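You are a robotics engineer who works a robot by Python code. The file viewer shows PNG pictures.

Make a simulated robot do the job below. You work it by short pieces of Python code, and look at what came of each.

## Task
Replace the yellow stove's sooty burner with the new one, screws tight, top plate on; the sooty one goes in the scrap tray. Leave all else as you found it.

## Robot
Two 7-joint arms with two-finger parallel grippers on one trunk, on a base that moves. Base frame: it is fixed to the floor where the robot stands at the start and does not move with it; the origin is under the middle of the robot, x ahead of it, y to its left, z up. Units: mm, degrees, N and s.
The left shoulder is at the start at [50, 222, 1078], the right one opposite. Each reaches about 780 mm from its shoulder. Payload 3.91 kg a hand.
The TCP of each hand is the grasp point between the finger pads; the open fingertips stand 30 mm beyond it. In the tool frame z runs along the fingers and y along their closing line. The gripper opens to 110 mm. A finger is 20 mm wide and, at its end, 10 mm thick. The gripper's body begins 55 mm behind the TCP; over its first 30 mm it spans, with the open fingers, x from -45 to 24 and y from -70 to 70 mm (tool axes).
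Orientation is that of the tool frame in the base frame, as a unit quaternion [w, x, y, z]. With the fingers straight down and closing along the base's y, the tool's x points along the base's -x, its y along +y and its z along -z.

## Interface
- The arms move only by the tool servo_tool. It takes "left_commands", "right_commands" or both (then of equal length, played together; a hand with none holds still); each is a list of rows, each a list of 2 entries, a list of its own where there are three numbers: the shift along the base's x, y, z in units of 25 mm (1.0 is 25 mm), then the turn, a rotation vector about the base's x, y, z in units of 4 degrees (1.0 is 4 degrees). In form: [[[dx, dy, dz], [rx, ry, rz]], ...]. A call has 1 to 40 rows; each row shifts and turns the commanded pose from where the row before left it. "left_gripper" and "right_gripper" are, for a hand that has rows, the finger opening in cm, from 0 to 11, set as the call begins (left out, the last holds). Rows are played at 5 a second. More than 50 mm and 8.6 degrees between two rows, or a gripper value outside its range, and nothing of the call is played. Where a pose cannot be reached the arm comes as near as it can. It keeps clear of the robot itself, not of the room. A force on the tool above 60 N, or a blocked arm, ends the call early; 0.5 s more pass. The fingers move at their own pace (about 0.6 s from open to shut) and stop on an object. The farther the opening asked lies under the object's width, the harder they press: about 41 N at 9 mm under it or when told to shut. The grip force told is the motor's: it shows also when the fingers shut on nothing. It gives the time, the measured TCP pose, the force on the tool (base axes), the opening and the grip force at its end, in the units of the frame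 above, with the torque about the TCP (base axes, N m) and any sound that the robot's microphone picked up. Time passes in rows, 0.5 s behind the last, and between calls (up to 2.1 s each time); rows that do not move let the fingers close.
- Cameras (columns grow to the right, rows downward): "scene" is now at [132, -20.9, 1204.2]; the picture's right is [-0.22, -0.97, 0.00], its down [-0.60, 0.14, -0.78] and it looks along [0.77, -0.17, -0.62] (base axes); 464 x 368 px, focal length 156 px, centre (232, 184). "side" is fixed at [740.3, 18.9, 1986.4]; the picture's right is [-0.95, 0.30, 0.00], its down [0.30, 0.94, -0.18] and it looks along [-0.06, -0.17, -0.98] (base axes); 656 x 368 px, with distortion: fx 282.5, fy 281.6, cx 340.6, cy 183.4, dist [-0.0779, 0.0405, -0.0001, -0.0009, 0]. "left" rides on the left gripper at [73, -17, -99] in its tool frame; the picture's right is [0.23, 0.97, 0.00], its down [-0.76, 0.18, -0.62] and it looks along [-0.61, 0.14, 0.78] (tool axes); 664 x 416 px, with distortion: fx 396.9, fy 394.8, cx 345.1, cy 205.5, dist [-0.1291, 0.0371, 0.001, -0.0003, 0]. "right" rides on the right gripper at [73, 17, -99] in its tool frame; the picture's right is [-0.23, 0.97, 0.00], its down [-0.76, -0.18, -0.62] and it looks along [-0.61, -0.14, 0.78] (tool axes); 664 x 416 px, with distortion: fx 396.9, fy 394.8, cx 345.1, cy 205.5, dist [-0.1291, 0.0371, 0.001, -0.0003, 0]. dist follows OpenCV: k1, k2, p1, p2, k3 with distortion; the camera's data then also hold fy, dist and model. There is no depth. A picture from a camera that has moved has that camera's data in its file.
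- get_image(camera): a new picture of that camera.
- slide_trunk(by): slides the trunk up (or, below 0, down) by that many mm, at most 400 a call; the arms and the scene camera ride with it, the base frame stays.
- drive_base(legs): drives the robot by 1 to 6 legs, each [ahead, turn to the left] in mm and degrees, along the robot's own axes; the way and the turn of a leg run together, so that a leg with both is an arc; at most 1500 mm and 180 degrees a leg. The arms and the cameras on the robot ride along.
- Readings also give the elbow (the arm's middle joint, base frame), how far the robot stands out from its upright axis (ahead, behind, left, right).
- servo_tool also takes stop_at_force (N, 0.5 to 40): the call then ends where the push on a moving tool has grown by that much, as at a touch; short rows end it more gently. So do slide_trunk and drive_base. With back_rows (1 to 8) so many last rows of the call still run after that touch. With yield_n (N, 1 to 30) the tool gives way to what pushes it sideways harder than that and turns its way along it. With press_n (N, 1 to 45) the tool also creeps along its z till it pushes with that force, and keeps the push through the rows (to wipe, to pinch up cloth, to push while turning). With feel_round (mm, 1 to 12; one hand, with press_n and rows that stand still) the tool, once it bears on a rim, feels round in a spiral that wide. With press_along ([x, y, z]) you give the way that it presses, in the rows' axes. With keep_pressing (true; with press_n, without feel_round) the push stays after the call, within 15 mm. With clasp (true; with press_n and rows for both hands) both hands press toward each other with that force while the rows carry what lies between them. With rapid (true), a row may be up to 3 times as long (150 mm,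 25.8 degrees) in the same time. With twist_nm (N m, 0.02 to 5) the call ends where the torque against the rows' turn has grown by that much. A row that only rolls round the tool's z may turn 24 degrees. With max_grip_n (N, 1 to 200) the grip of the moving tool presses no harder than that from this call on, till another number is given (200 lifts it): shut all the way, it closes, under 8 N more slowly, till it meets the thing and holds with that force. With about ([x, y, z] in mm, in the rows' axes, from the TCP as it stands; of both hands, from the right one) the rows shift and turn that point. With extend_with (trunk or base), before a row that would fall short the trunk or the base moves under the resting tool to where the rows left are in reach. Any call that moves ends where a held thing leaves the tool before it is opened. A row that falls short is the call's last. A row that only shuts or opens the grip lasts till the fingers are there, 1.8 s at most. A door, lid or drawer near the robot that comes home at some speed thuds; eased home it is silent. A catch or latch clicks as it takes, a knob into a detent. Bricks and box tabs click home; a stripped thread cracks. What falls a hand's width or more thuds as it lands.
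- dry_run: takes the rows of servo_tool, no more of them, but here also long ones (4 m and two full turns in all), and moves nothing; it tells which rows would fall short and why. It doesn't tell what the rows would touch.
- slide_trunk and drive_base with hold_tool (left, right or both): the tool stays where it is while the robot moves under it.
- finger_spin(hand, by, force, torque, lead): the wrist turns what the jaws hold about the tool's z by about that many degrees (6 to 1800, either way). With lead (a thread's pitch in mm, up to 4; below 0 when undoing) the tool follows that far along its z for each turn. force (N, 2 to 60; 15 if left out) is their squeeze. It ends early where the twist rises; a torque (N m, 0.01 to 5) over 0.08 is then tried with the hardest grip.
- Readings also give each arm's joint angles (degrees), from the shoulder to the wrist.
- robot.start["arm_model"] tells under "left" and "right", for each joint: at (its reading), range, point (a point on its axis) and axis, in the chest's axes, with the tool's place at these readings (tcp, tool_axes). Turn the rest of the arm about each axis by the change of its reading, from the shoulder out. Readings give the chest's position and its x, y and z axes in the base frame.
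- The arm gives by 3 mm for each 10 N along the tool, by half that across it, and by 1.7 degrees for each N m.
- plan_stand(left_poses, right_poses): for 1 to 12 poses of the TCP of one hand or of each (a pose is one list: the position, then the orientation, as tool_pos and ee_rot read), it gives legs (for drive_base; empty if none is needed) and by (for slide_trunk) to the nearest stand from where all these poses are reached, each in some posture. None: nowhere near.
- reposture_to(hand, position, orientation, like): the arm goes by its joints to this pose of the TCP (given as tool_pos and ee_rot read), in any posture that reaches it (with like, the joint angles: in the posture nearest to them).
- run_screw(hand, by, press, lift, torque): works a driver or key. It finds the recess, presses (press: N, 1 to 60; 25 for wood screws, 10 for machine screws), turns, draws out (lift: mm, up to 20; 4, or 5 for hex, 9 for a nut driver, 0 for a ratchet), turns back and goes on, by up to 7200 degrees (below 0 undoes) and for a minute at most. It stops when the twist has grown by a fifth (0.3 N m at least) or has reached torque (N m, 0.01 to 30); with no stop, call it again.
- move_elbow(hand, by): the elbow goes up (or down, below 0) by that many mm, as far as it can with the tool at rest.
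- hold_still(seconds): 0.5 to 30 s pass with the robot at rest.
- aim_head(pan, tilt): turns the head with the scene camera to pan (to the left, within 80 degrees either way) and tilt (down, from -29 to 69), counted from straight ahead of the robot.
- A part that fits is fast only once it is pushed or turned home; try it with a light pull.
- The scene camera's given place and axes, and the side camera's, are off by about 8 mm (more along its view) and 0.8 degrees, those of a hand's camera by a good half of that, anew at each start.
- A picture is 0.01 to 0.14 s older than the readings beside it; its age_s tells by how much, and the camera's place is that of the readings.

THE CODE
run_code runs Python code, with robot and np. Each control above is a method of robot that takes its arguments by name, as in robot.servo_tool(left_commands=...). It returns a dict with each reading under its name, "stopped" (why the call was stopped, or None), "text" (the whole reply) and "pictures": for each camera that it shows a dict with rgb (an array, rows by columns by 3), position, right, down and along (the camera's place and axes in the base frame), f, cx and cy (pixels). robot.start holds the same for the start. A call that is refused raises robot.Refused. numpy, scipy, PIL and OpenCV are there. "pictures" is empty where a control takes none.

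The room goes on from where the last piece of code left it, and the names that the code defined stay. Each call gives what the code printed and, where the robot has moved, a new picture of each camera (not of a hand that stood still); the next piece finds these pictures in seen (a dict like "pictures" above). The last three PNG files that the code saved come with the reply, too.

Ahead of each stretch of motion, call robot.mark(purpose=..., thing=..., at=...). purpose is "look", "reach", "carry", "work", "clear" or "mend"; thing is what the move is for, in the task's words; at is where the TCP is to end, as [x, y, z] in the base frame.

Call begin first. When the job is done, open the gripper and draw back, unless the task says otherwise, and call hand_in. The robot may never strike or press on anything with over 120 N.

Request:
begin()

```text
The code runs in /workdir/runs/start0.
time_s: 0.0
left_tool_pos: [403.3, 5.3, 1098.5]
left_ee_rot: [-0.001, -0.001, 1.0, -0.001]
left_ft_force: [0.5, 0.4, -1.0]
left_torque: [0.0, -0.03, -0.01]
left_gripper_width: 110.0
left_grip_force: 0.1
left_joint angles: [119.4, 12.8, -88.1, 82.8, -62.2, 101.3, -106.6]
left_elbow: [308.6, 270.0, 1222.1]
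right_tool_pos: [287.8, -337.0, 1002.9]
right_ee_rot: [0.001, 0.0, 1.0, 0.0]
right_ft_force: [0.5, 0.1, -0.1]
right_torque: [-0.04, 0.0, 0.02]
right_gripper_width: 110.3
right_grip_force: 0.0
right_joint angles: [56.3, 82.3, -27.3, 129.1, -73.9, 115.2, -132.0]
right_elbow: [102.2, -516.8, 1066.4]
trunk travel left (down, up): [-320.0, 162.0]
robot x, y, heading: [-1.3, -0.8, -0.1]
stands out: [449.0, 293.0, 327.0, 583.0]
chest position: [-0.9, 0.3, 1077.8]
chest axes: [[1.0, 0.0, 0.0], [0.0, 1.0, 0.0], [0.0, 0.0, 1.0]]
head pan, tilt: [-12.8, 38.3]
at 0 s; pictures: scene, right, left, side
```

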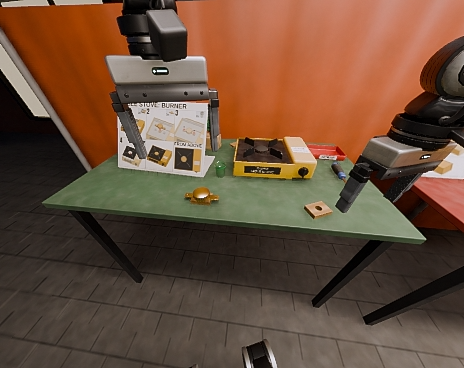

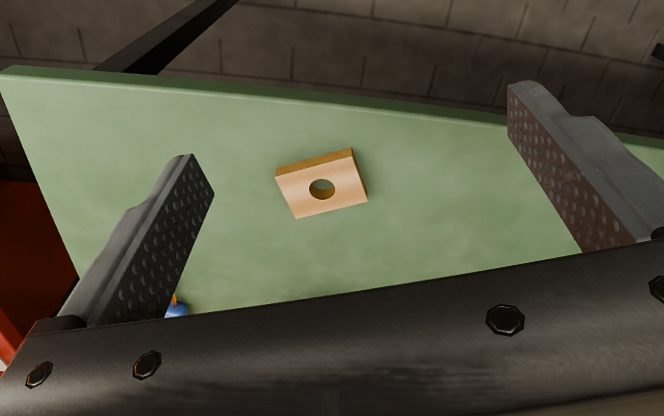

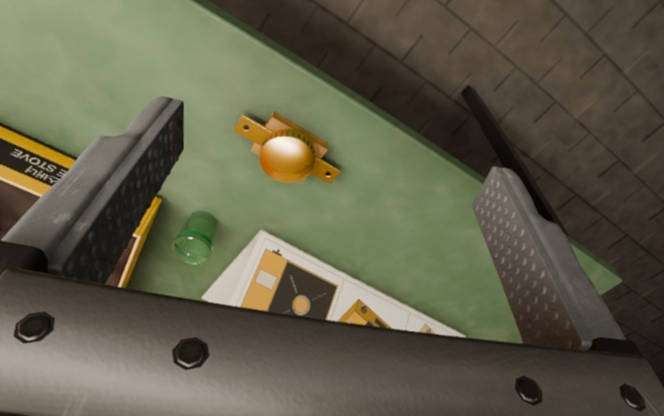

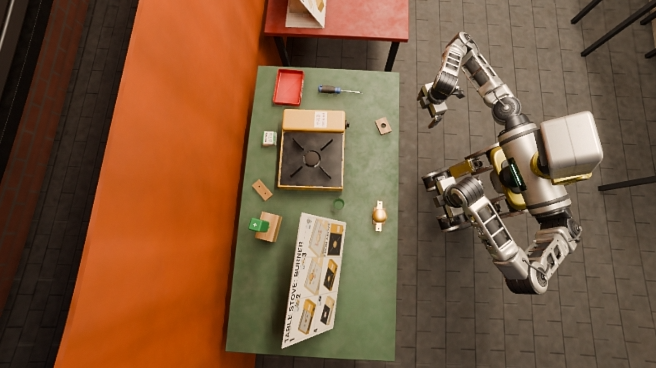

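```python
from PIL import Image
import cv2, json
def show(img,name,box=None,s=3):
    im=Image.fromarray(img)
    if box: im=im.crop(box)
    im=im.resize((int(im.width*s),int(im.height*s)),Image.LANCZOS); im.save(name)
P=robot.start['pictures']
for k,v in P.items():
    print(k,{a:(b if a!='rgb' else b.shape) for a,b in v.items()})
print(robot.start.keys())
print(robot.start['arm_model'])
show(P['side']['rgb'],'a.png',(220,50,420,368),4)
show(P['scene']['rgb'],'b.png',(100,90,360,230),5)
show(P['side']['rgb'],'c.png',(270,200,360,360),7)
```

```text
scene {'position': array([ 132. ,  -20.9, 1204.2]), 'right': array([-0.2221, -0.975 ,  0.    ]), 'down': array([-0.6045,  0.1377, -0.7846]), 'along': array([ 0.765 , -0.1743, -0.6199]), 'f': 155.6, 'cx': 232.0, 'cy': 184.0, 'age_s': 0.023, 'rgb': (368, 464, 3)}
right {'position': array([ 214.5, -318.2, 1102.3]), 'right': array([2.271e-01, 9.739e-01, 3.000e-04]), 'down': array([ 0.7616, -0.1778,  0.6231]), 'along': array([ 0.6069, -0.1413, -0.7822]), 'f': 396.9, 'cx': 345.1, 'cy': 205.5, 'fy': 394.8, 'dist': array([-0.1291,  0.0371,  0.001 , -0.0003,  0.    ]), 'model': 'radial', 'age_s': 0.022, 'rgb': (416, 664, 3)}
left {'position': array([ 330.2,  -12.5, 1197.6]), 'right': array([-2.304e-01,  9.731e-01, -1.000e-04]), 'down': array([0.7603, 0.1801, 0.6241]), 'along': array([ 0.6074,  0.1437, -0.7813]), 'f': 396.9, 'cx': 345.1, 'cy': 205.5, 'fy': 394.8, 'dist': array([-0.1291,  0.0371,  0.001 , -0.0003,  0.    ]), 'model': 'radial', 'age_s': 0.03, 'rgb': (416, 664, 3)}
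side {'position': array([ 740.3,   18.9, 1986.4]), 'right': array([-0.9529,  0.3032,  0.    ]), 'down': array([ 0.2981,  0.9367, -0.1835]), 'along': array([-0.0556, -0.1749, -0.983 ]), 'f': 282.5, 'cx': 340.6, 'cy': 183.4, 'fy': 281.6, 'dist': array([-0.0779,  0.0405, -0.0001, -0.0009,  0.    ]), 'model': 'radial', 'age_s': 0.049, 'rgb': (368, 656, 3)}
dict_keys(['stopped', 'text', 'time_s', 'left_tool_pos', 'left_ee_rot', 'left_ft_force', 'left_torque', 'left_gripper_width', 'left_grip_force', 'left_joint angles', 'left_elbow', 'right_tool_pos', 'right_ee_rot', 'right_ft_force', 'right_torque', 'right_gripper_width', 'right_grip_force', 'right_joint angles', 'right_elbow', 'trunk travel left (down, up)', 'robot x, y, heading', 'stands out', 'chest position', 'chest axes', 'head pan, tilt', 'pictures', 'arm_model'])
{'left': {'at': [119.41, 12.8, -88.08, 82.83, -62.17, 101.28, -106.56], 'range': [[-66.0, 170.0], [-23.0, 147.0], [-147.0, 147.0], [2.0, 144.0], [-164.0, 164.0], [-115.0, 115.0], [-172.0, 172.0]], 'point': [[50.0, 157.8, 0.0], [50.0, 222.2, 0.0], [125.8, 242.0, 42.7], [306.3, 268.7, 145.3], [348.7, 188.9, 172.5], [403.7, 5.0, 211.0], [403.7, 4.9, 156.0]], 'axis': [[0.0, -1.0, 0.0], [-0.491, 0.0, 0.8711], [-0.8495, -0.2215, -0.4788], [0.4972, -0.0327, -0.867], [-0.281, 0.9393, -0.1966], [0.958, 0.2867, 0.0002], [-0.0005, 0.0009, 1.0]], 'slides': [False, False, False, False, False, False, False], 'tcp': [403.8, 4.8, 21.0], 'tool_axes': [[-1.0, -0.0017, -0.0005], [-0.0017, 1.0, -0.0009], [0.0005, -0.0009, -1.0]]}, 'right': {'at': [56.35, 82.32, -27.29, 129.14, -73.93, 115.16, -131.96], 'range': [[-66.0, 170.0], [-23.0, 147.0], [-147.0, 147.0], [2.0, 144.0], [-164.0, 164.0], [-115.0, 115.0], [-172.0, 172.0]], 'point': [[50.0, -157.8, 0.0], [50.0, -222.2, 0.0], [59.9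, -310.7, -6.6], [100.5, -515.9, -12.3], [169.0, -468.5, 31.9], [287.5, -336.7, 115.2], [287.5, -336.7, 60.2]], 'axis': [[0.0, -1.0, 0.0], [-0.5542, 0.0, -0.8324], [0.1112, -0.991, -0.074], [-0.4791, -0.1187, 0.8697], [0.6051, 0.6731, 0.4252], [-0.7437, 0.6686, -0.0002], [0.0002, -0.0001, -1.0]], 'slides': [False, False, False, False, False, False, False], 'tcp': [287.5, -336.7, -74.8], 'tool_axes': [[-1.0, -0.0001, -0.0002], [-0.0001, 1.0, -0.0001], [0.0002, -0.0001, -1.0]]}}
at 0 s; pictures: a.png, b.png, c.png
```

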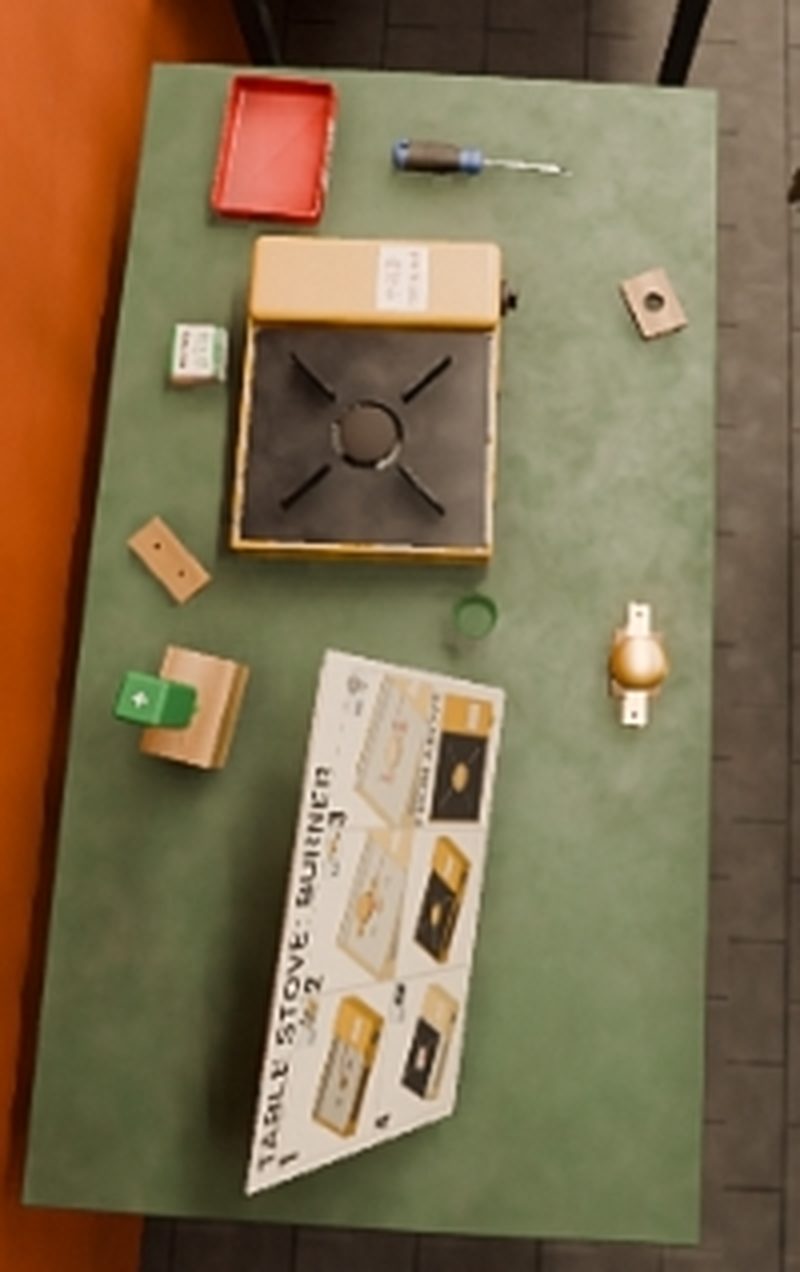

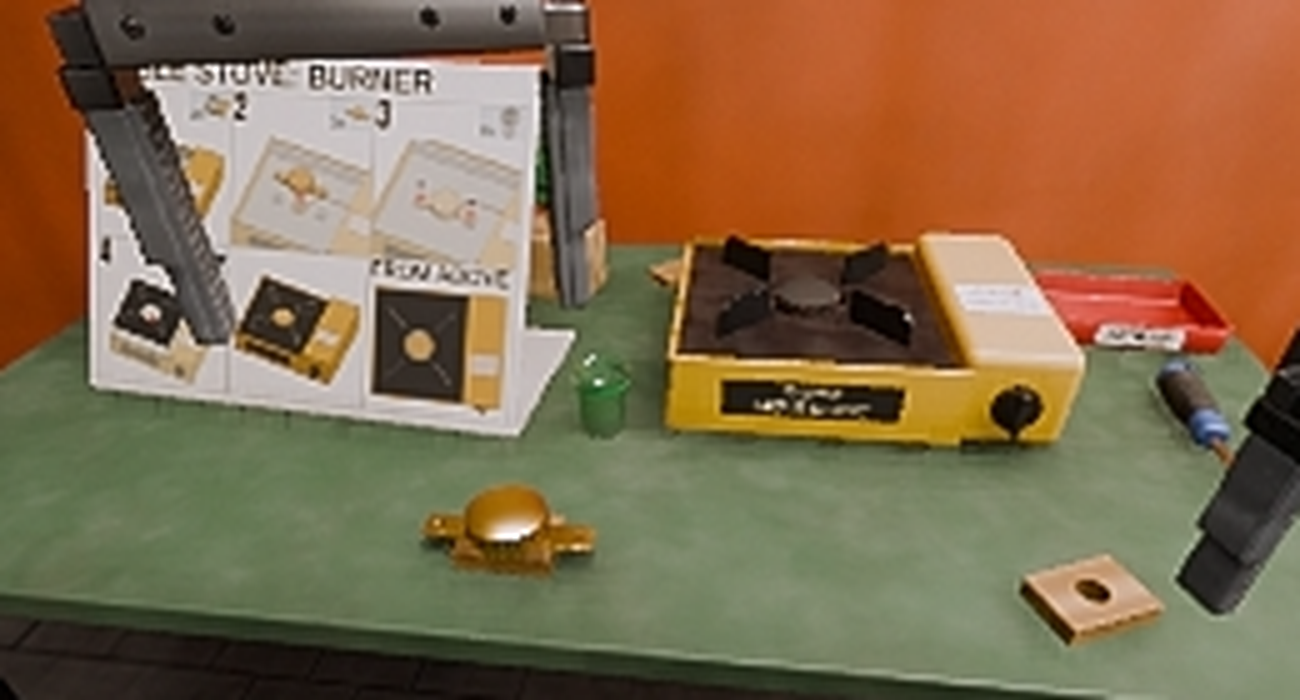

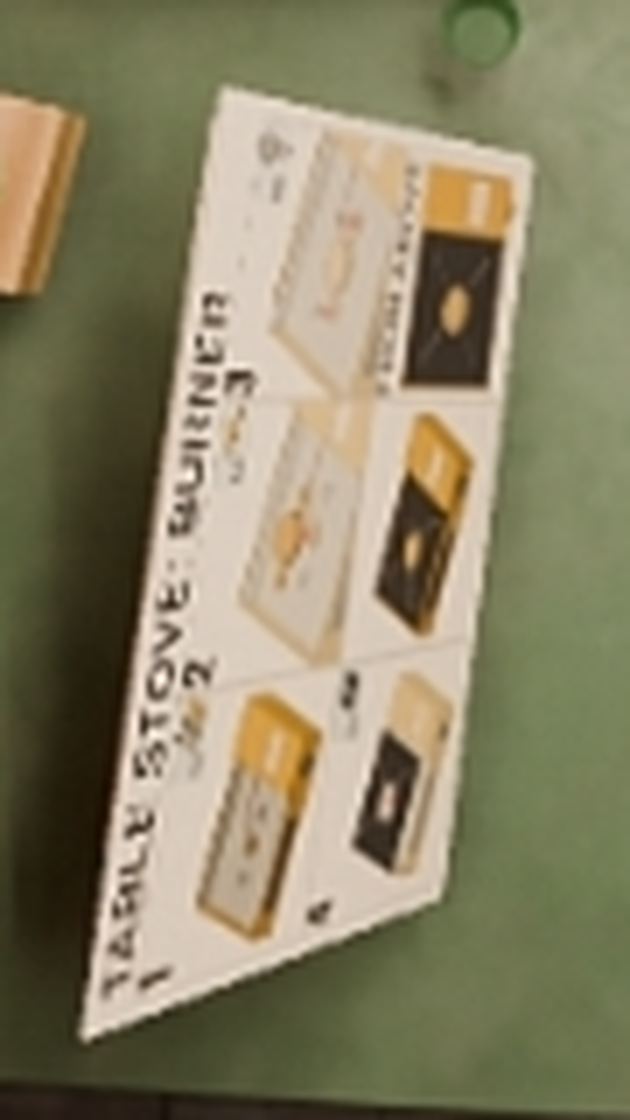

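```python
from scipy.spatial.transform import Rotation as Rot
from scipy.optimize import least_squares
np.set_printoptions(precision=1,suppress=True)
def KD(c):
    K=np.array([[c['f'],0,c['cx']],[0,c.get('fy',c['f']),c['cy']],[0,0,1.]]); D=np.array(c.get('dist',np.zeros(5)),float); return K,D
def RC(c): return np.array([c['right'],c['down'],c['along']],float)
def ray(c,u,v):
    K,D=KD(c)
    p=cv2.undistortPointsIter(np.array([[[u,v]]],float),K,D,None,None,(3,100,1e-9))[0,0]
    d=RC(c).T@np.array([p[0],p[1],1]); return np.array(c['position'],float),d/np.linalg.norm(d)
def onz(c,u,v,z):
    o,d=ray(c,u,v); return o+d*(z-o[2])/d[2]
def proj(c,X):
    K,D=KD(c); X=np.atleast_2d(np.array(X,float)); Y=(X-c['position'])@RC(c).T
    return cv2.projectPoints(Y,np.zeros(3),np.zeros(3),K,D)[0].reshape(-1,2).squeeze()
def tri(*obs):
    A=np.zeros((3,3));b=np.zeros(3); R=[ray(*o) for o in obs]
    for o,d in R:
        M=np.eye(3)-np.outer(d,d);A+=M;b+=M@o
    X=np.linalg.solve(A,b)
    return X,[round(float(np.linalg.norm(np.cross(X-o,d))),1) for o,d in R]
S,D_,L,R_=P['scene'],P['side'],P['left'],P['right']
print('block hole',tri((S,100+1093/5,90+591/5),(D_,220+654/4,50+301/4),(R_,322,188)))
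print('burner hole R',tri((S,100+581/5,90+538/5),(D_,220+639/4,50+614/4),(L,246,128)))
print('burner hole L',tri((S,100+436/5,90+523/5),(D_,220+634/4,50+714/4),(L,328,174)))
print('table corner near right',tri((S,426,239),(D_,220+717/4,50+91/4),(R_,2,71)))
print('table corner near left',tri((S,42,203),(D_,220+699/4,50+1243/4),(L,624,280)))
print('card bottom right',tri((S,100+520/5,90+435/5),(D_,220+504/4,50+690/4),(L,262,231)))
print('stove top front left',tri((S,100+668/5,90+357/5),(D_,220+492/4,50+555/4),(L,161,198)))
print('stove top back left',tri((S,100+686/5,90+241/5),(D_,220+232/4,50+546/4)))
print('old burner',tri((S,100+806/5,90+291/5),(D_,220+369/4,50+434/4)))
print('card top right',tri((S,100+540/5,90+66/5),(D_,220+328/4,50+650/4)))
```

```text
block hole (array([ 414.8, -383.3,  816.4]), [2.7, 2.1, 3.1])
burner hole R (array([544.5, -61.6, 819.1]), [5.3, 3.4, 8.7])
burner hole L (array([583.4,  36.9, 818.7]), [8.5, 1.1, 9.6])
table corner near right (array([ 250. , -610.9,  806.5]), [3.8, 3.3, 5.8])
table corner near left (array([684.9, 554.8, 795.3]), [12.7, 4.0, 9.5])
card bottom right (array([702.2, -29.9, 805.1]), [5.7, 3.3, 8.9])
stove top front left (array([ 664.7, -155.3,  861.9]), [22.2, 9.7, 28.0])
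stove top back left (array([ 920.8, -235.9,  877. ]), [6.3, 6.3])
old burner (array([ 756.8, -306. ,  886.3]), [3.2, 3.2])
card top right (array([ 837.2,  -85.8, 1070. ]), [4.5, 4.5])
at 0 s; pictures: none, as the robot has not moved
```

```python
def ortho(c,z,ctr,half,res,ang=0,name=None,grid=50):
    # picture: up = +u (ahead), left = +v
    hu,hv=half if hasattr(half,'__len__') else (half,half)
    a=np.radians(ang); U=np.array([np.cos(a),np.sin(a)]);V=np.array([-np.sin(a),np.cos(a)])
    us=np.arange(hu,-hu,-res);vs=np.arange(hv,-hv,-res)
    uu,vv=np.meshgrid(us,vs,indexing='ij')
    XY=np.array(ctr)[None,None,:2]+uu[...,None]*U+vv[...,None]*V
    X=np.concatenate([XY,np.full(uu.shape+(1,),float(z))],-1).reshape(-1,3)
    K,D=KD(c);Y=(X-c['position'])@RC(c).T
    x=Y[:,0]/Y[:,2];y=Y[:,1]/Y[:,2];r2=x*x+y*y
    k=1+D[0]*r2+D[1]*r2*r2
    xd=x*k+2*D[2]*x*y+D[3]*(r2+2*x*x);yd=y*k+D[2]*(r2+2*y*y)+2*D[3]*x*y
    m=np.stack([K[0,0]*xd+K[0,2],K[1,1]*yd+K[1,2]],-1); m[Y[:,2]<=0]=-10
    m=m.reshape(uu.shape+(2,)).astype(np.float32)
    im=cv2.remap(c['rgb'],m[...,0],m[...,1],cv2.INTER_CUBIC)
    if grid:
        u0=np.dot(ctr[:2],U);v0=np.dot(ctr[:2],V)
        ov=im.copy()
        for g in np.arange(np.ceil((u0-hu)/grid)*grid,u0+hu,grid):
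            r=int(round((u0+hu-g)/res));cv2.line(ov,(0,r),(im.shape[1],r),(0,255,255),1);cv2.putText(im,str(int(g)),(2,r-2),0,.4,(255,255,255),1);cv2.putText(ov,str(int(g)),(2,r-2),0,.4,(255,255,255),1)
        for g in np.arange(np.ceil((v0-hv)/grid)*grid,v0+hv,grid):
            r=int(round((v0+hv-g)/res));cv2.line(ov,(r,0),(r,im.shape[0]),(0,255,255),1);cv2.putText(im,str(int(g)),(r+2,12),0,.4,(255,255,255),1);cv2.putText(ov,str(int(g)),(r+2,12),0,.4,(255,255,255),1)
        im=cv2.addWeighted(im,.7,ov,.3,0)
    if name: Image.fromarray(im).save(name)
    return im
ortho(D_,803,(700,-130),(420,700),1.1,-20.4,'a.png')
print('green top',tri((D_,220+140/4,50+699/4),(S,100+545/5,90+140/5)))
for z in (900,950,1000,1050): print(onz(D_,220+140/4,50+699/4,z))
for z in (840,860,880): print(onz(D_,220+188/4,50+707/4,z))
show(S['rgb'],'b.png',(190,100,250,170),14)
show(D_['rgb'],'c.png',(240,115,300,250),9)
```

```text
green top (array([1023.9, -103.7,  962.1]), [7.9, 7.9])
[1040.9 -119.6  900. ]
[1027.  -113.3  950. ]
[1013.2 -106.9 1000. ]
[ 999.4 -100.5 1050. ]
[1012.8 -104.9  840. ]
[1008.  -102.8  860. ]
[1003.2 -100.6  880. ]
at 0 s; pictures: a.png, b.png, c.png
```

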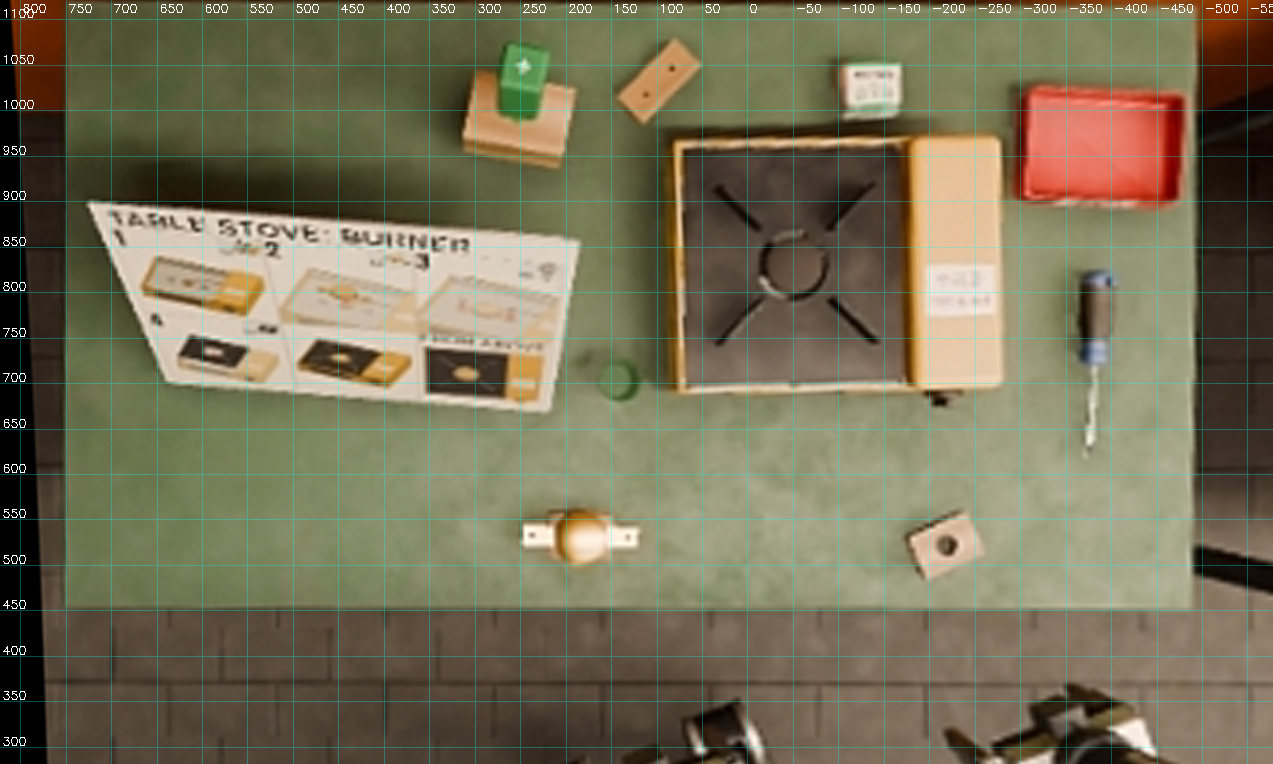

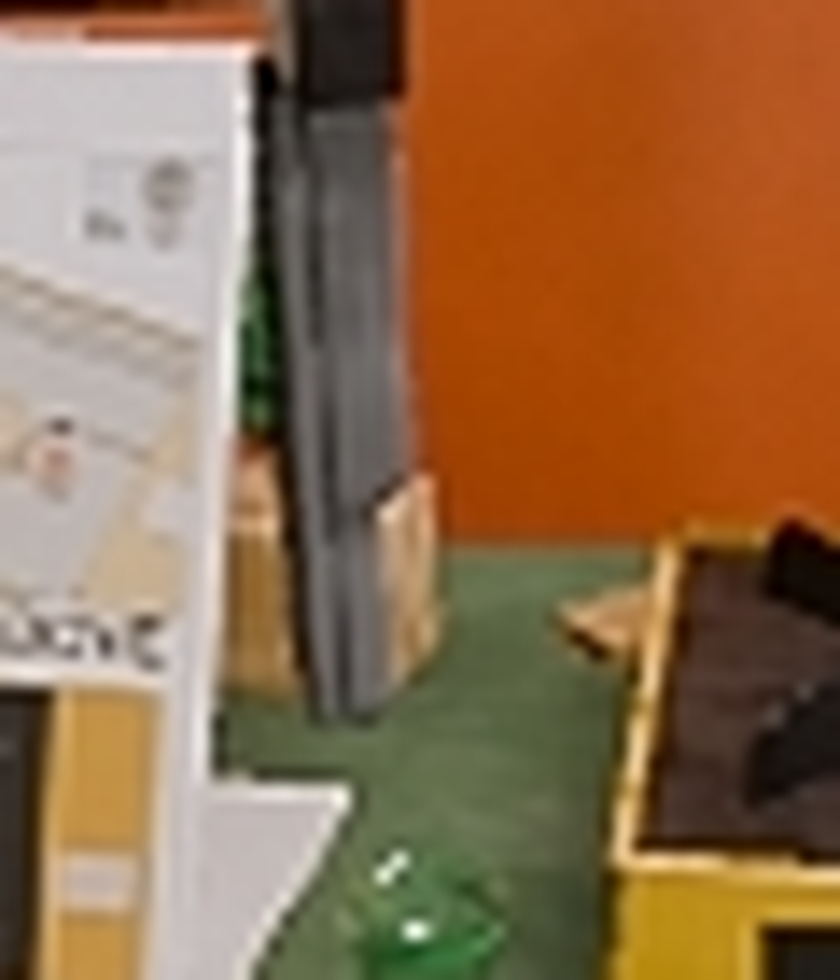

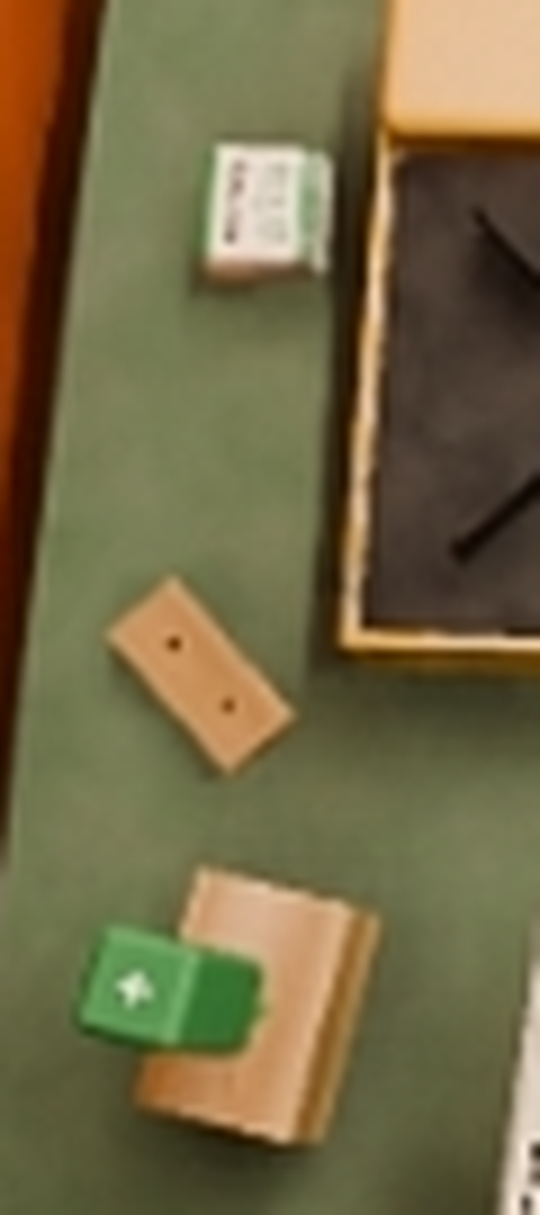

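```python
TA=-20.4
def T(u,v,z=0):
    a=np.radians(TA); return np.array([u*np.cos(a)-v*np.sin(a),u*np.sin(a)+v*np.cos(a),z])
def UV(X):
    a=np.radians(TA); return np.array([X[0]*np.cos(a)+X[1]*np.sin(a),-X[0]*np.sin(a)+X[1]*np.cos(a),X[2] if len(X)>2 else 0])
R0=Rot.from_matrix(np.diag([-1.,1,-1]))
def down(yaw): return Rot.from_euler('z',yaw,degrees=True)*R0
def q(r): x=r.as_quat(); return [float(x[3]),float(x[0]),float(x[1]),float(x[2])]
def rq(w): return Rot.from_quat([w[1],w[2],w[3],w[0]])
def pose(X,r): return [float(a) for a in X]+q(r)
Lp=[pose(T(985,255,990),down(TA)),pose(T(985,255,1100),down(TA)),pose(T(1035,95,1000),down(TA)),pose(T(815,30,1030),down(TA)),pose(T(815,-80,1030),down(TA))]
Rp=[pose(T(815,-25,890),down(TA)),pose(T(950,-370,850),down(TA)),pose(T(535,190,850),down(TA+60))]
for a in (dict(left_poses=Lp),dict(right_poses=Lp),dict(left_poses=Lp,right_poses=Rp),dict(right_poses=Rp),dict(left_poses=Lp[:2]+Lp[3:],right_poses=Rp[:2])):
    try: print(list(a),robot.plan_stand(**a)['text'])
    except Exception as e: print(e)
show(D_['rgb'],'a.png',(390,10,630,310),4)
```

```text
['left_poses'] legs: None
by: None
['right_poses'] legs: None
by: None
['left_poses', 'right_poses'] legs: None
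by: None
['right_poses'] legs: [[0.0, -33.7], [270.4, 0.0], [0.0, 48.7]]
by: 0.0
['left_poses', 'right_poses'] legs: None
by: None
at 0 s; pictures: scene, side, a.png
```

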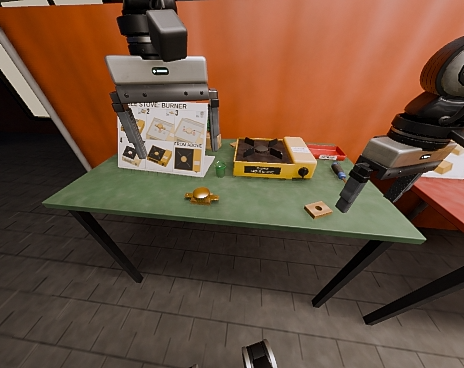

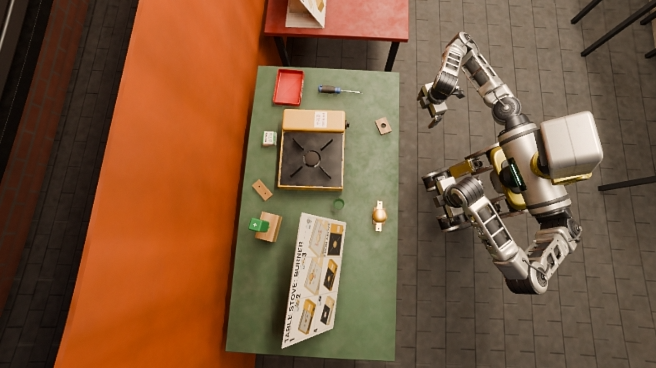

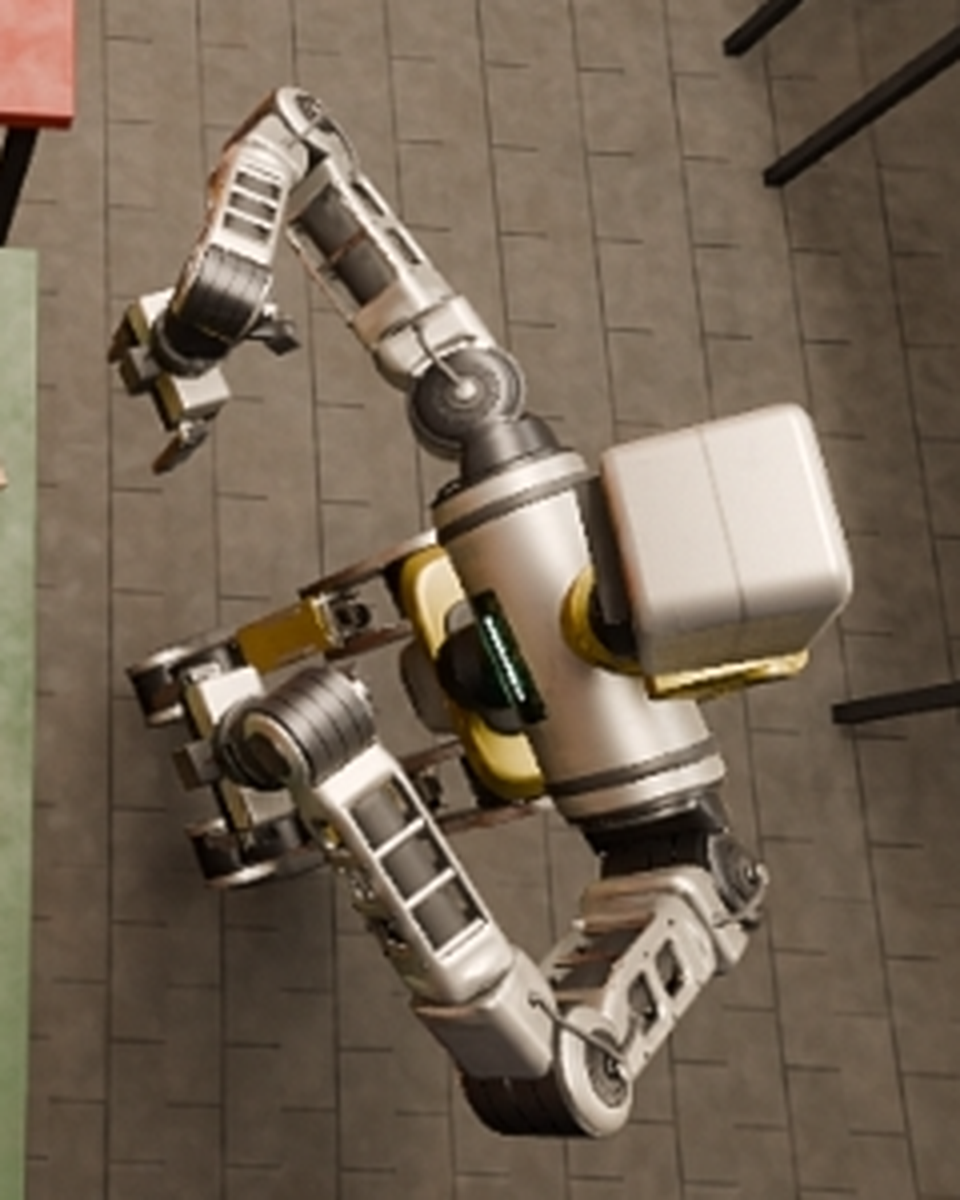

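```python
def legs_end(legs,st=(-1.3,-.8,-.1)):
    x,y,h=st
    for a,t in legs:
        if abs(t)<1e-6: x+=a*np.cos(np.radians(h));y+=a*np.sin(np.radians(h))
        else:
            r=a/np.radians(t);x+=r*(np.sin(np.radians(h+t))-np.sin(np.radians(h)));y-=r*(np.cos(np.radians(h+t))-np.cos(np.radians(h)));h+=t
    return UV([x,y])[:2],round(h-TA,1)
def ps(name,**a):
    r=robot.plan_stand(**a)
    print(name,list(a),r['legs'],r['by'],legs_end(r['legs']) if r['legs'] is not None else None)
for i,p in enumerate(Lp):
    ps(i,left_poses=[p]);ps(i,right_poses=[p])
for i,p in enumerate(Rp):
    ps(i,right_poses=[p])
AM=robot.start['arm_model']
def fk(h,qq,allp=False):
    m=AM[h];Rm=np.eye(3);t=np.zeros(3);pts=[]
    for i in range(7):
        p=np.array(m['point'][i]);a=np.array(m['axis'][i]);a/=np.linalg.norm(a)
        pts.append(Rm@p+t)
        Ri=Rot.from_rotvec(a*np.radians(qq[i]-m['at'][i])).as_matrix()
        t=Rm@(p-Ri@p)+t;Rm=Rm@Ri
    X=Rm@np.array(m['tcp'])+t;A=Rm@np.array(m['tool_axes']).T
    return (X,A,pts) if allp else (X,A)
for e in (2,10,20,30,40,60):
    qq=list(AM['left']['at']);qq[3]=e
    X,A,p=fk('left',qq,True);print(e,np.linalg.norm(p[5]-p[1]))
```

```text
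0 ['left_poses'] [[0.0, 14.0], [309.2, 0.0], [0.0, -104.0]] 100.0 (array([254.5, 173. ]), -69.7)
0 ['right_poses'] [[0.0, 14.0], [309.2, 0.0], [0.0, 46.0]] 100.0 (array([254.5, 173. ]), 80.3)
1 ['left_poses'] [[0.0, 14.0], [309.2, 0.0], [0.0, -104.0]] 100.0 (array([254.5, 173. ]), -69.7)
1 ['right_poses'] [[0.0, 14.0], [309.2, 0.0], [0.0, 46.0]] 100.0 (array([254.5, 173. ]), 80.3)
2 ['left_poses'] None None None
2 ['right_poses'] None None None
3 ['left_poses'] [[0.0, -45.0], [318.2, 0.0], [0.0, 15.0]] 0.0 (array([ 288.1, -134.2]), -9.7)
3 ['right_poses'] [[300.0, 0.0]] 0.0 (array([280.4, 102.9]), 20.3)
4 ['left_poses'] [[0.0, -45.0], [318.2, 0.0], [0.0, 15.0]] 100.0 (array([ 288.1, -134.2]), -9.7)
4 ['right_poses'] [[0.0, -18.4], [237.2, 0.0], [0.0, 18.4]] 100.0 (array([236.1,   6.7]), 20.3)
0 ['right_poses'] [[300.0, 0.0]] 0.0 (array([280.4, 102.9]), 20.3)
1 ['right_poses'] [[0.0, -63.4], [335.4, 0.0], [0.0, 93.4]] 0.0 (array([ 244. , -230.4]), 50.3)
2 ['right_poses'] [[0.0, 45.0], [106.1, 0.0], [0.0, -45.0]] 0.0 (array([43.4, 95.2]), 20.3)
2 586.2042458336327
10 586.8488948011633
20 583.6361727347963
30 575.9828398499183
40 563.9471918851392
60 527.1283729053094
at 0 s; pictures: scene, side
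```

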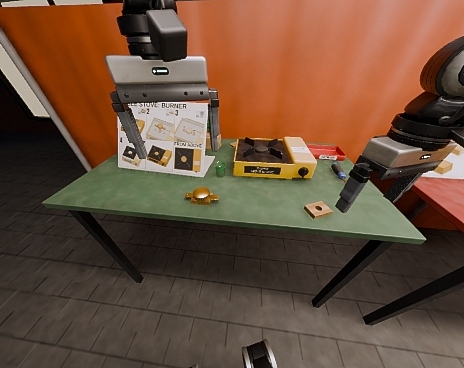

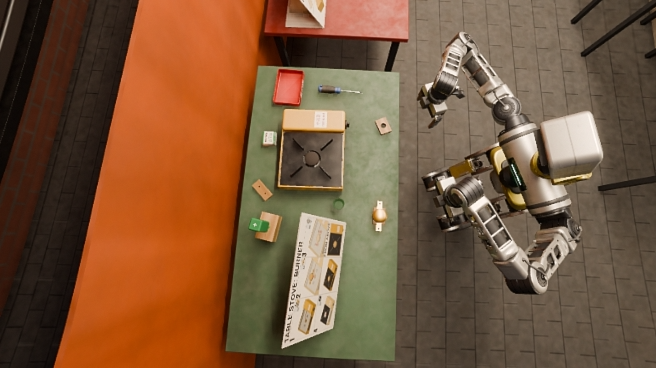

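```python
for vc in (-30,-110):
  for u in (800,830,860,890,920,950):
    ps((u,vc),left_poses=[pose(T(u,vc+222,980),down(TA))],right_poses=[pose(T(u,vc-222,980),down(TA))])
print('knee',tri((S,258,352),(D_,390+150/4,10+690/4)))
for z in (500,600,700,800,900,1000):
    print(z,onz(D_,390+405/4,10+570/4,z),onz(D_,390+490/4,10+785/4,z),onz(D_,390+405/4,10+690/4,z),onz(D_,390+440/4,10+680/4,z))
```

```text
(800, -30) ['left_poses', 'right_poses'] [[0.0, -14.0], [309.2, 0.0], [0.0, -1.0]] 100.0 (array([306.4,  32.7]), 5.3)
(830, -30) ['left_poses', 'right_poses'] [[0.0, -14.0], [309.2, 0.0], [0.0, -1.0]] 100.0 (array([306.4,  32.7]), 5.3)
(860, -30) ['left_poses', 'right_poses'] [[0.0, -14.0], [309.2, 0.0], [0.0, -1.0]] 100.0 (array([306.4,  32.7]), 5.3)
(890, -30) ['left_poses', 'right_poses'] None None None
(920, -30) ['left_poses', 'right_poses'] None None None
(950, -30) ['left_poses', 'right_poses'] None None None
(800, -110) ['left_poses', 'right_poses'] [[0.0, -45.0], [318.2, 0.0], [0.0, 30.0]] 100.0 (array([ 288.1, -134.2]), 5.3)
(830, -110) ['left_poses', 'right_poses'] [[0.0, -45.0], [318.2, 0.0], [0.0, 30.0]] 100.0 (array([ 288.1, -134.2]), 5.3)
(860, -110) ['left_poses', 'right_poses'] [[0.0, -45.0], [318.2, 0.0], [0.0, 30.0]] 100.0 (array([ 288.1, -134.2]), 5.3)
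(890, -110) ['left_poses', 'right_poses'] None None None
(920, -110) ['left_poses', 'right_poses'] None None None
(950, -110) ['left_poses', 'right_poses'] None None None
knee (array([ 173.3, -119.8,  405.6]), [3.7, 3.7])
500 [-199.4 -158.1  500. ] [-192.1  156.8  500. ] [-130.6   -0.4  500. ] [-183.6    1.7  500. ]
600 [-136.2 -146.2  600. ] [-129.4  147.5  600. ] [-72.    0.9 600. ] [-121.5    2.9  600. ]
700 [ -73.  -134.3  700. ] [-66.7 138.3 700. ] [-13.5   2.2 700. ] [-59.3   4.  700. ]
800 [  -9.7 -122.4  800. ] [ -3.9 129.  800. ] [ 45.1   3.5 800. ] [  2.8   5.2 800. ]
900 [  53.5 -110.5  900. ] [ 58.8 119.7 900. ] [103.7   4.8 900. ] [ 65.    6.4 900. ]
1000 [ 116.7  -98.6 1000. ] [ 121.5  110.4 1000. ] [ 162.3    6.1 1000. ] [ 127.2    7.5 1000. ]
at 0 s; pictures: scene, side
```

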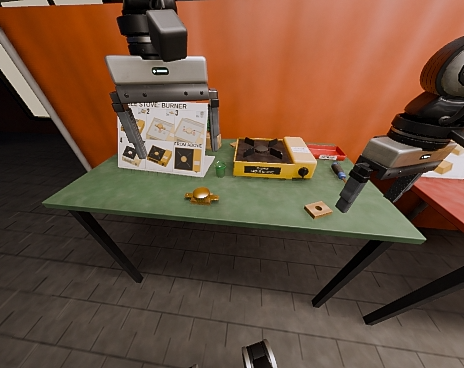

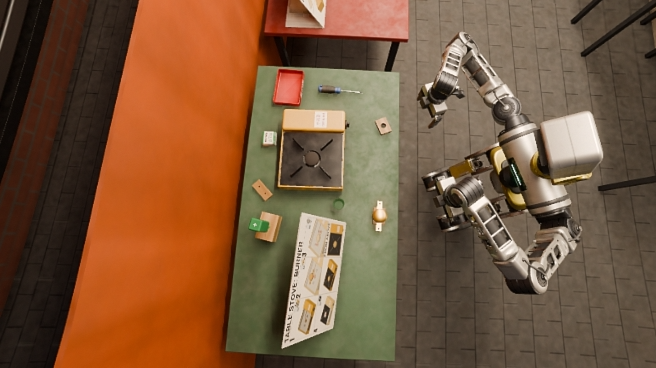

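```python
import time
def probe(x,y,h,r=505):
    Rz=Rot.from_euler('z',h,degrees=True)
    def w(p): return Rz.apply(p)+np.array([x-1.3,y-.8,0])
    Ls=[pose(w([50+r*np.cos(np.radians(a)),222+r*np.sin(np.radians(a)),980]),down(h+a)) for a in (0,60,120)]
    Rs=[pose(w([50+r*np.cos(np.radians(a)),-222-r*np.sin(np.radians(a)),980]),down(h-a)) for a in (0,60,120)]
    o=robot.plan_stand(left_poses=Ls,right_poses=Rs)
    return (legs_end(o['legs']),o['by']) if o['legs'] is not None else None
t0=time.time()
for (x,y) in ((300,-75),(225,-225),(225,-150)):
    for h in (15,0,-45,-60,-75):
        print(UV([x,y])[:2],h-TA,probe(x,y,h))
print(time.time()-t0)
```

```text
[307.3  34.3] 35.4 None
[307.3  34.3] 20.4 None
[307.3  34.3] -24.6 None
[307.3  34.3] -39.6 None
[307.3  34.3] -54.6 None
[ 289.3 -132.5] 35.4 None
[ 289.3 -132.5] 20.4 None
[ 289.3 -132.5] -24.6 None
[ 289.3 -132.5] -39.6 None
[ 289.3 -132.5] -54.6 None
[263.2 -62.2] 35.4 ((array([262.1, -63.9]), 35.3), 100.0)
[263.2 -62.2] 20.4 ((array([262.1, -63.9]), 20.3), 100.0)
[263.2 -62.2] -24.6 ((array([ 288.1, -134.2]), -9.7), 100.0)
[263.2 -62.2] -39.6 None
[263.2 -62.2] -54.6 None
3.716963052749634
at 0 s; pictures: scene, side
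```

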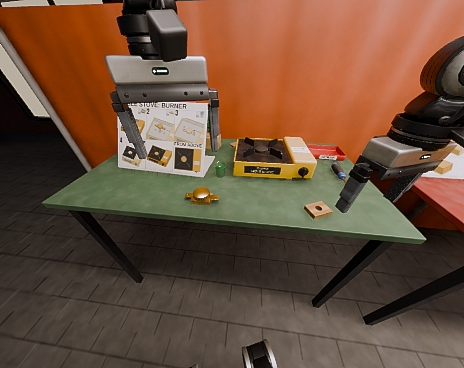

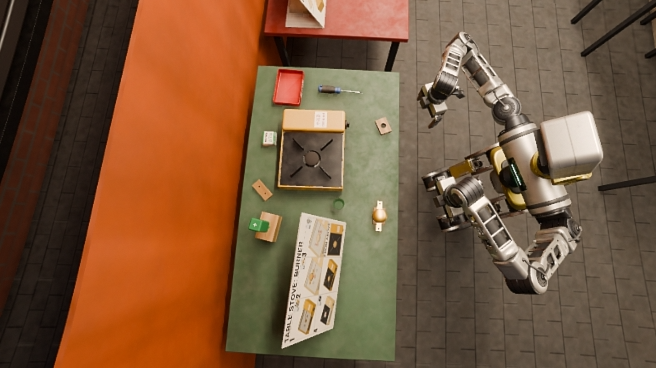

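```python
def rep(r,h='right'):
    global last
    last=r
    print('t',r['time_s'],'stop:',r['stopped'],'| uvz',UV(r[h+'_tool_pos']),'F',r[h+'_ft_force'],'M',r[h+'_torque'],'w',r[h+'_gripper_width'],'g',r[h+'_grip_force'])
    e=(rq(r[h+'_ee_rot'])*R0.inv()); e=(Rot.from_euler('z',-TA,degrees=True)*e).as_euler('zyx',degrees=True)
    b=r['robot x, y, heading']
    print('  yaw,tv,tu',e,'J',r[h+'_joint angles'],'elbow',UV(r[h+'_elbow']),'base',UV(b[:2])[:2],round(b[2]-TA,1),'chest z',r['chest position'][2])
    known=('time_s','left_','right_','trunk travel','robot x','stands out','chest ','head pan')
    for l in r['text'].split('\n'):
        if not l.startswith(known): print('  >',l)
goal=T(252,25)
ang=np.degrees(np.arctan2(goal[1]+.8,goal[0]+1.3));dist=np.hypot(goal[1]+.8,goal[0]+1.3)
at=goal+Rot.from_euler('z',ang,degrees=True).apply([288,-337,1113])
robot.mark(purpose='reach',thing="the yellow stove's top plate",at=at.tolist())
rep(robot.slide_trunk(by=110))
rep(robot.drive_base(legs=[[0,ang+.1],[dist,0]]))
```

```text
t 1.9 stop: None | uvz [ 387.5 -215.  1112.6] F [0.5, 1.0, 0.5] M [0.0, 0.04, 0.01] w 110.3 g 0.0
  yaw,tv,tu [20.4 -0.1  0. ] J [56.2, 82.4, -27.3, 129.2, -74.0, 115.1, -132.0] elbow [ 273.7 -448.4 1174.6] base [-0.9 -1.2] 20.3 chest z 1188.5
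t 4.9 stop: None | uvz [ 575.  -275.6 1113.8] F [-0.1, 0.1, 0.0] M [0.01, -0.02, 0.02] w 110.3 g 0.1
  yaw,tv,tu [ 6.  -0.1  0. ] J [56.3, 82.3, -27.3, 129.2, -74.0, 115.1, -132.0] elbow [ 405.5 -475.9 1178.7] base [253.2  26.5] 6.0 chest z 1189.3
at 5 s; pictures: scene, right, left, side
```

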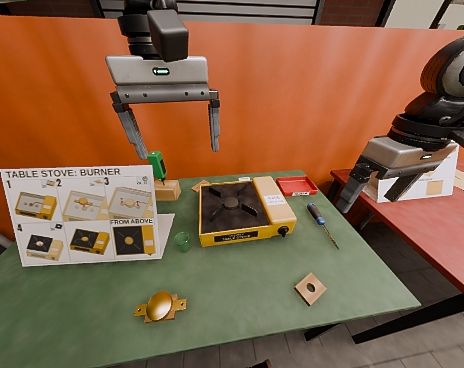

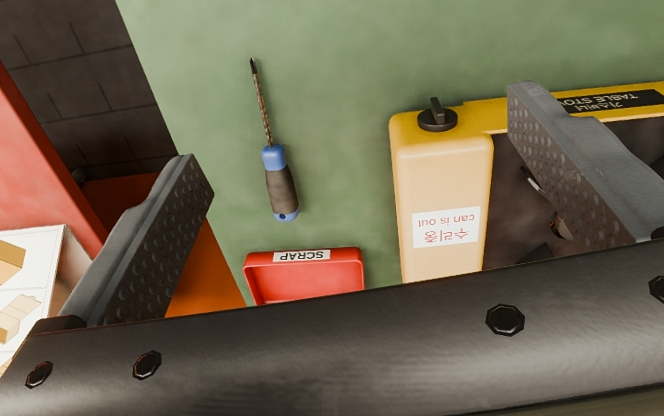

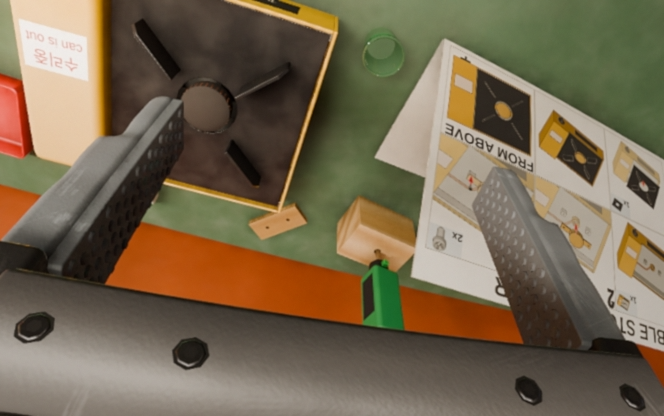

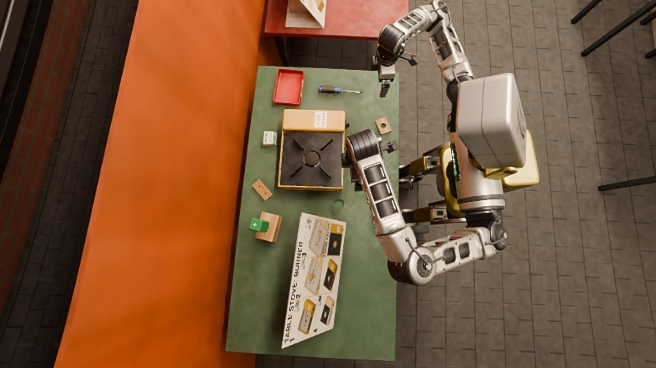

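```python
P1={k:dict(v) for k,v in seen.items()}
show(P1['scene']['rgb'],'a.png',(0,140,210,275),6)
show(P1['left']['rgb'][::-1,::-1].copy(),'b.png',(0,60,340,390),3.5)
im1=Image.fromarray(P1['scene']['rgb']).crop((135,140,190,210)).resize((660,840),Image.BICUBIC)
im2=Image.fromarray(P1['left']['rgb']).crop((325,190,435,340)).rotate(180).resize((616,840),Image.BICUBIC)
Image.fromarray(np.hstack([np.array(im1),np.array(im2)])).save('c.png')
```

```text
at 5 s; pictures: a.png, b.png, c.png
```

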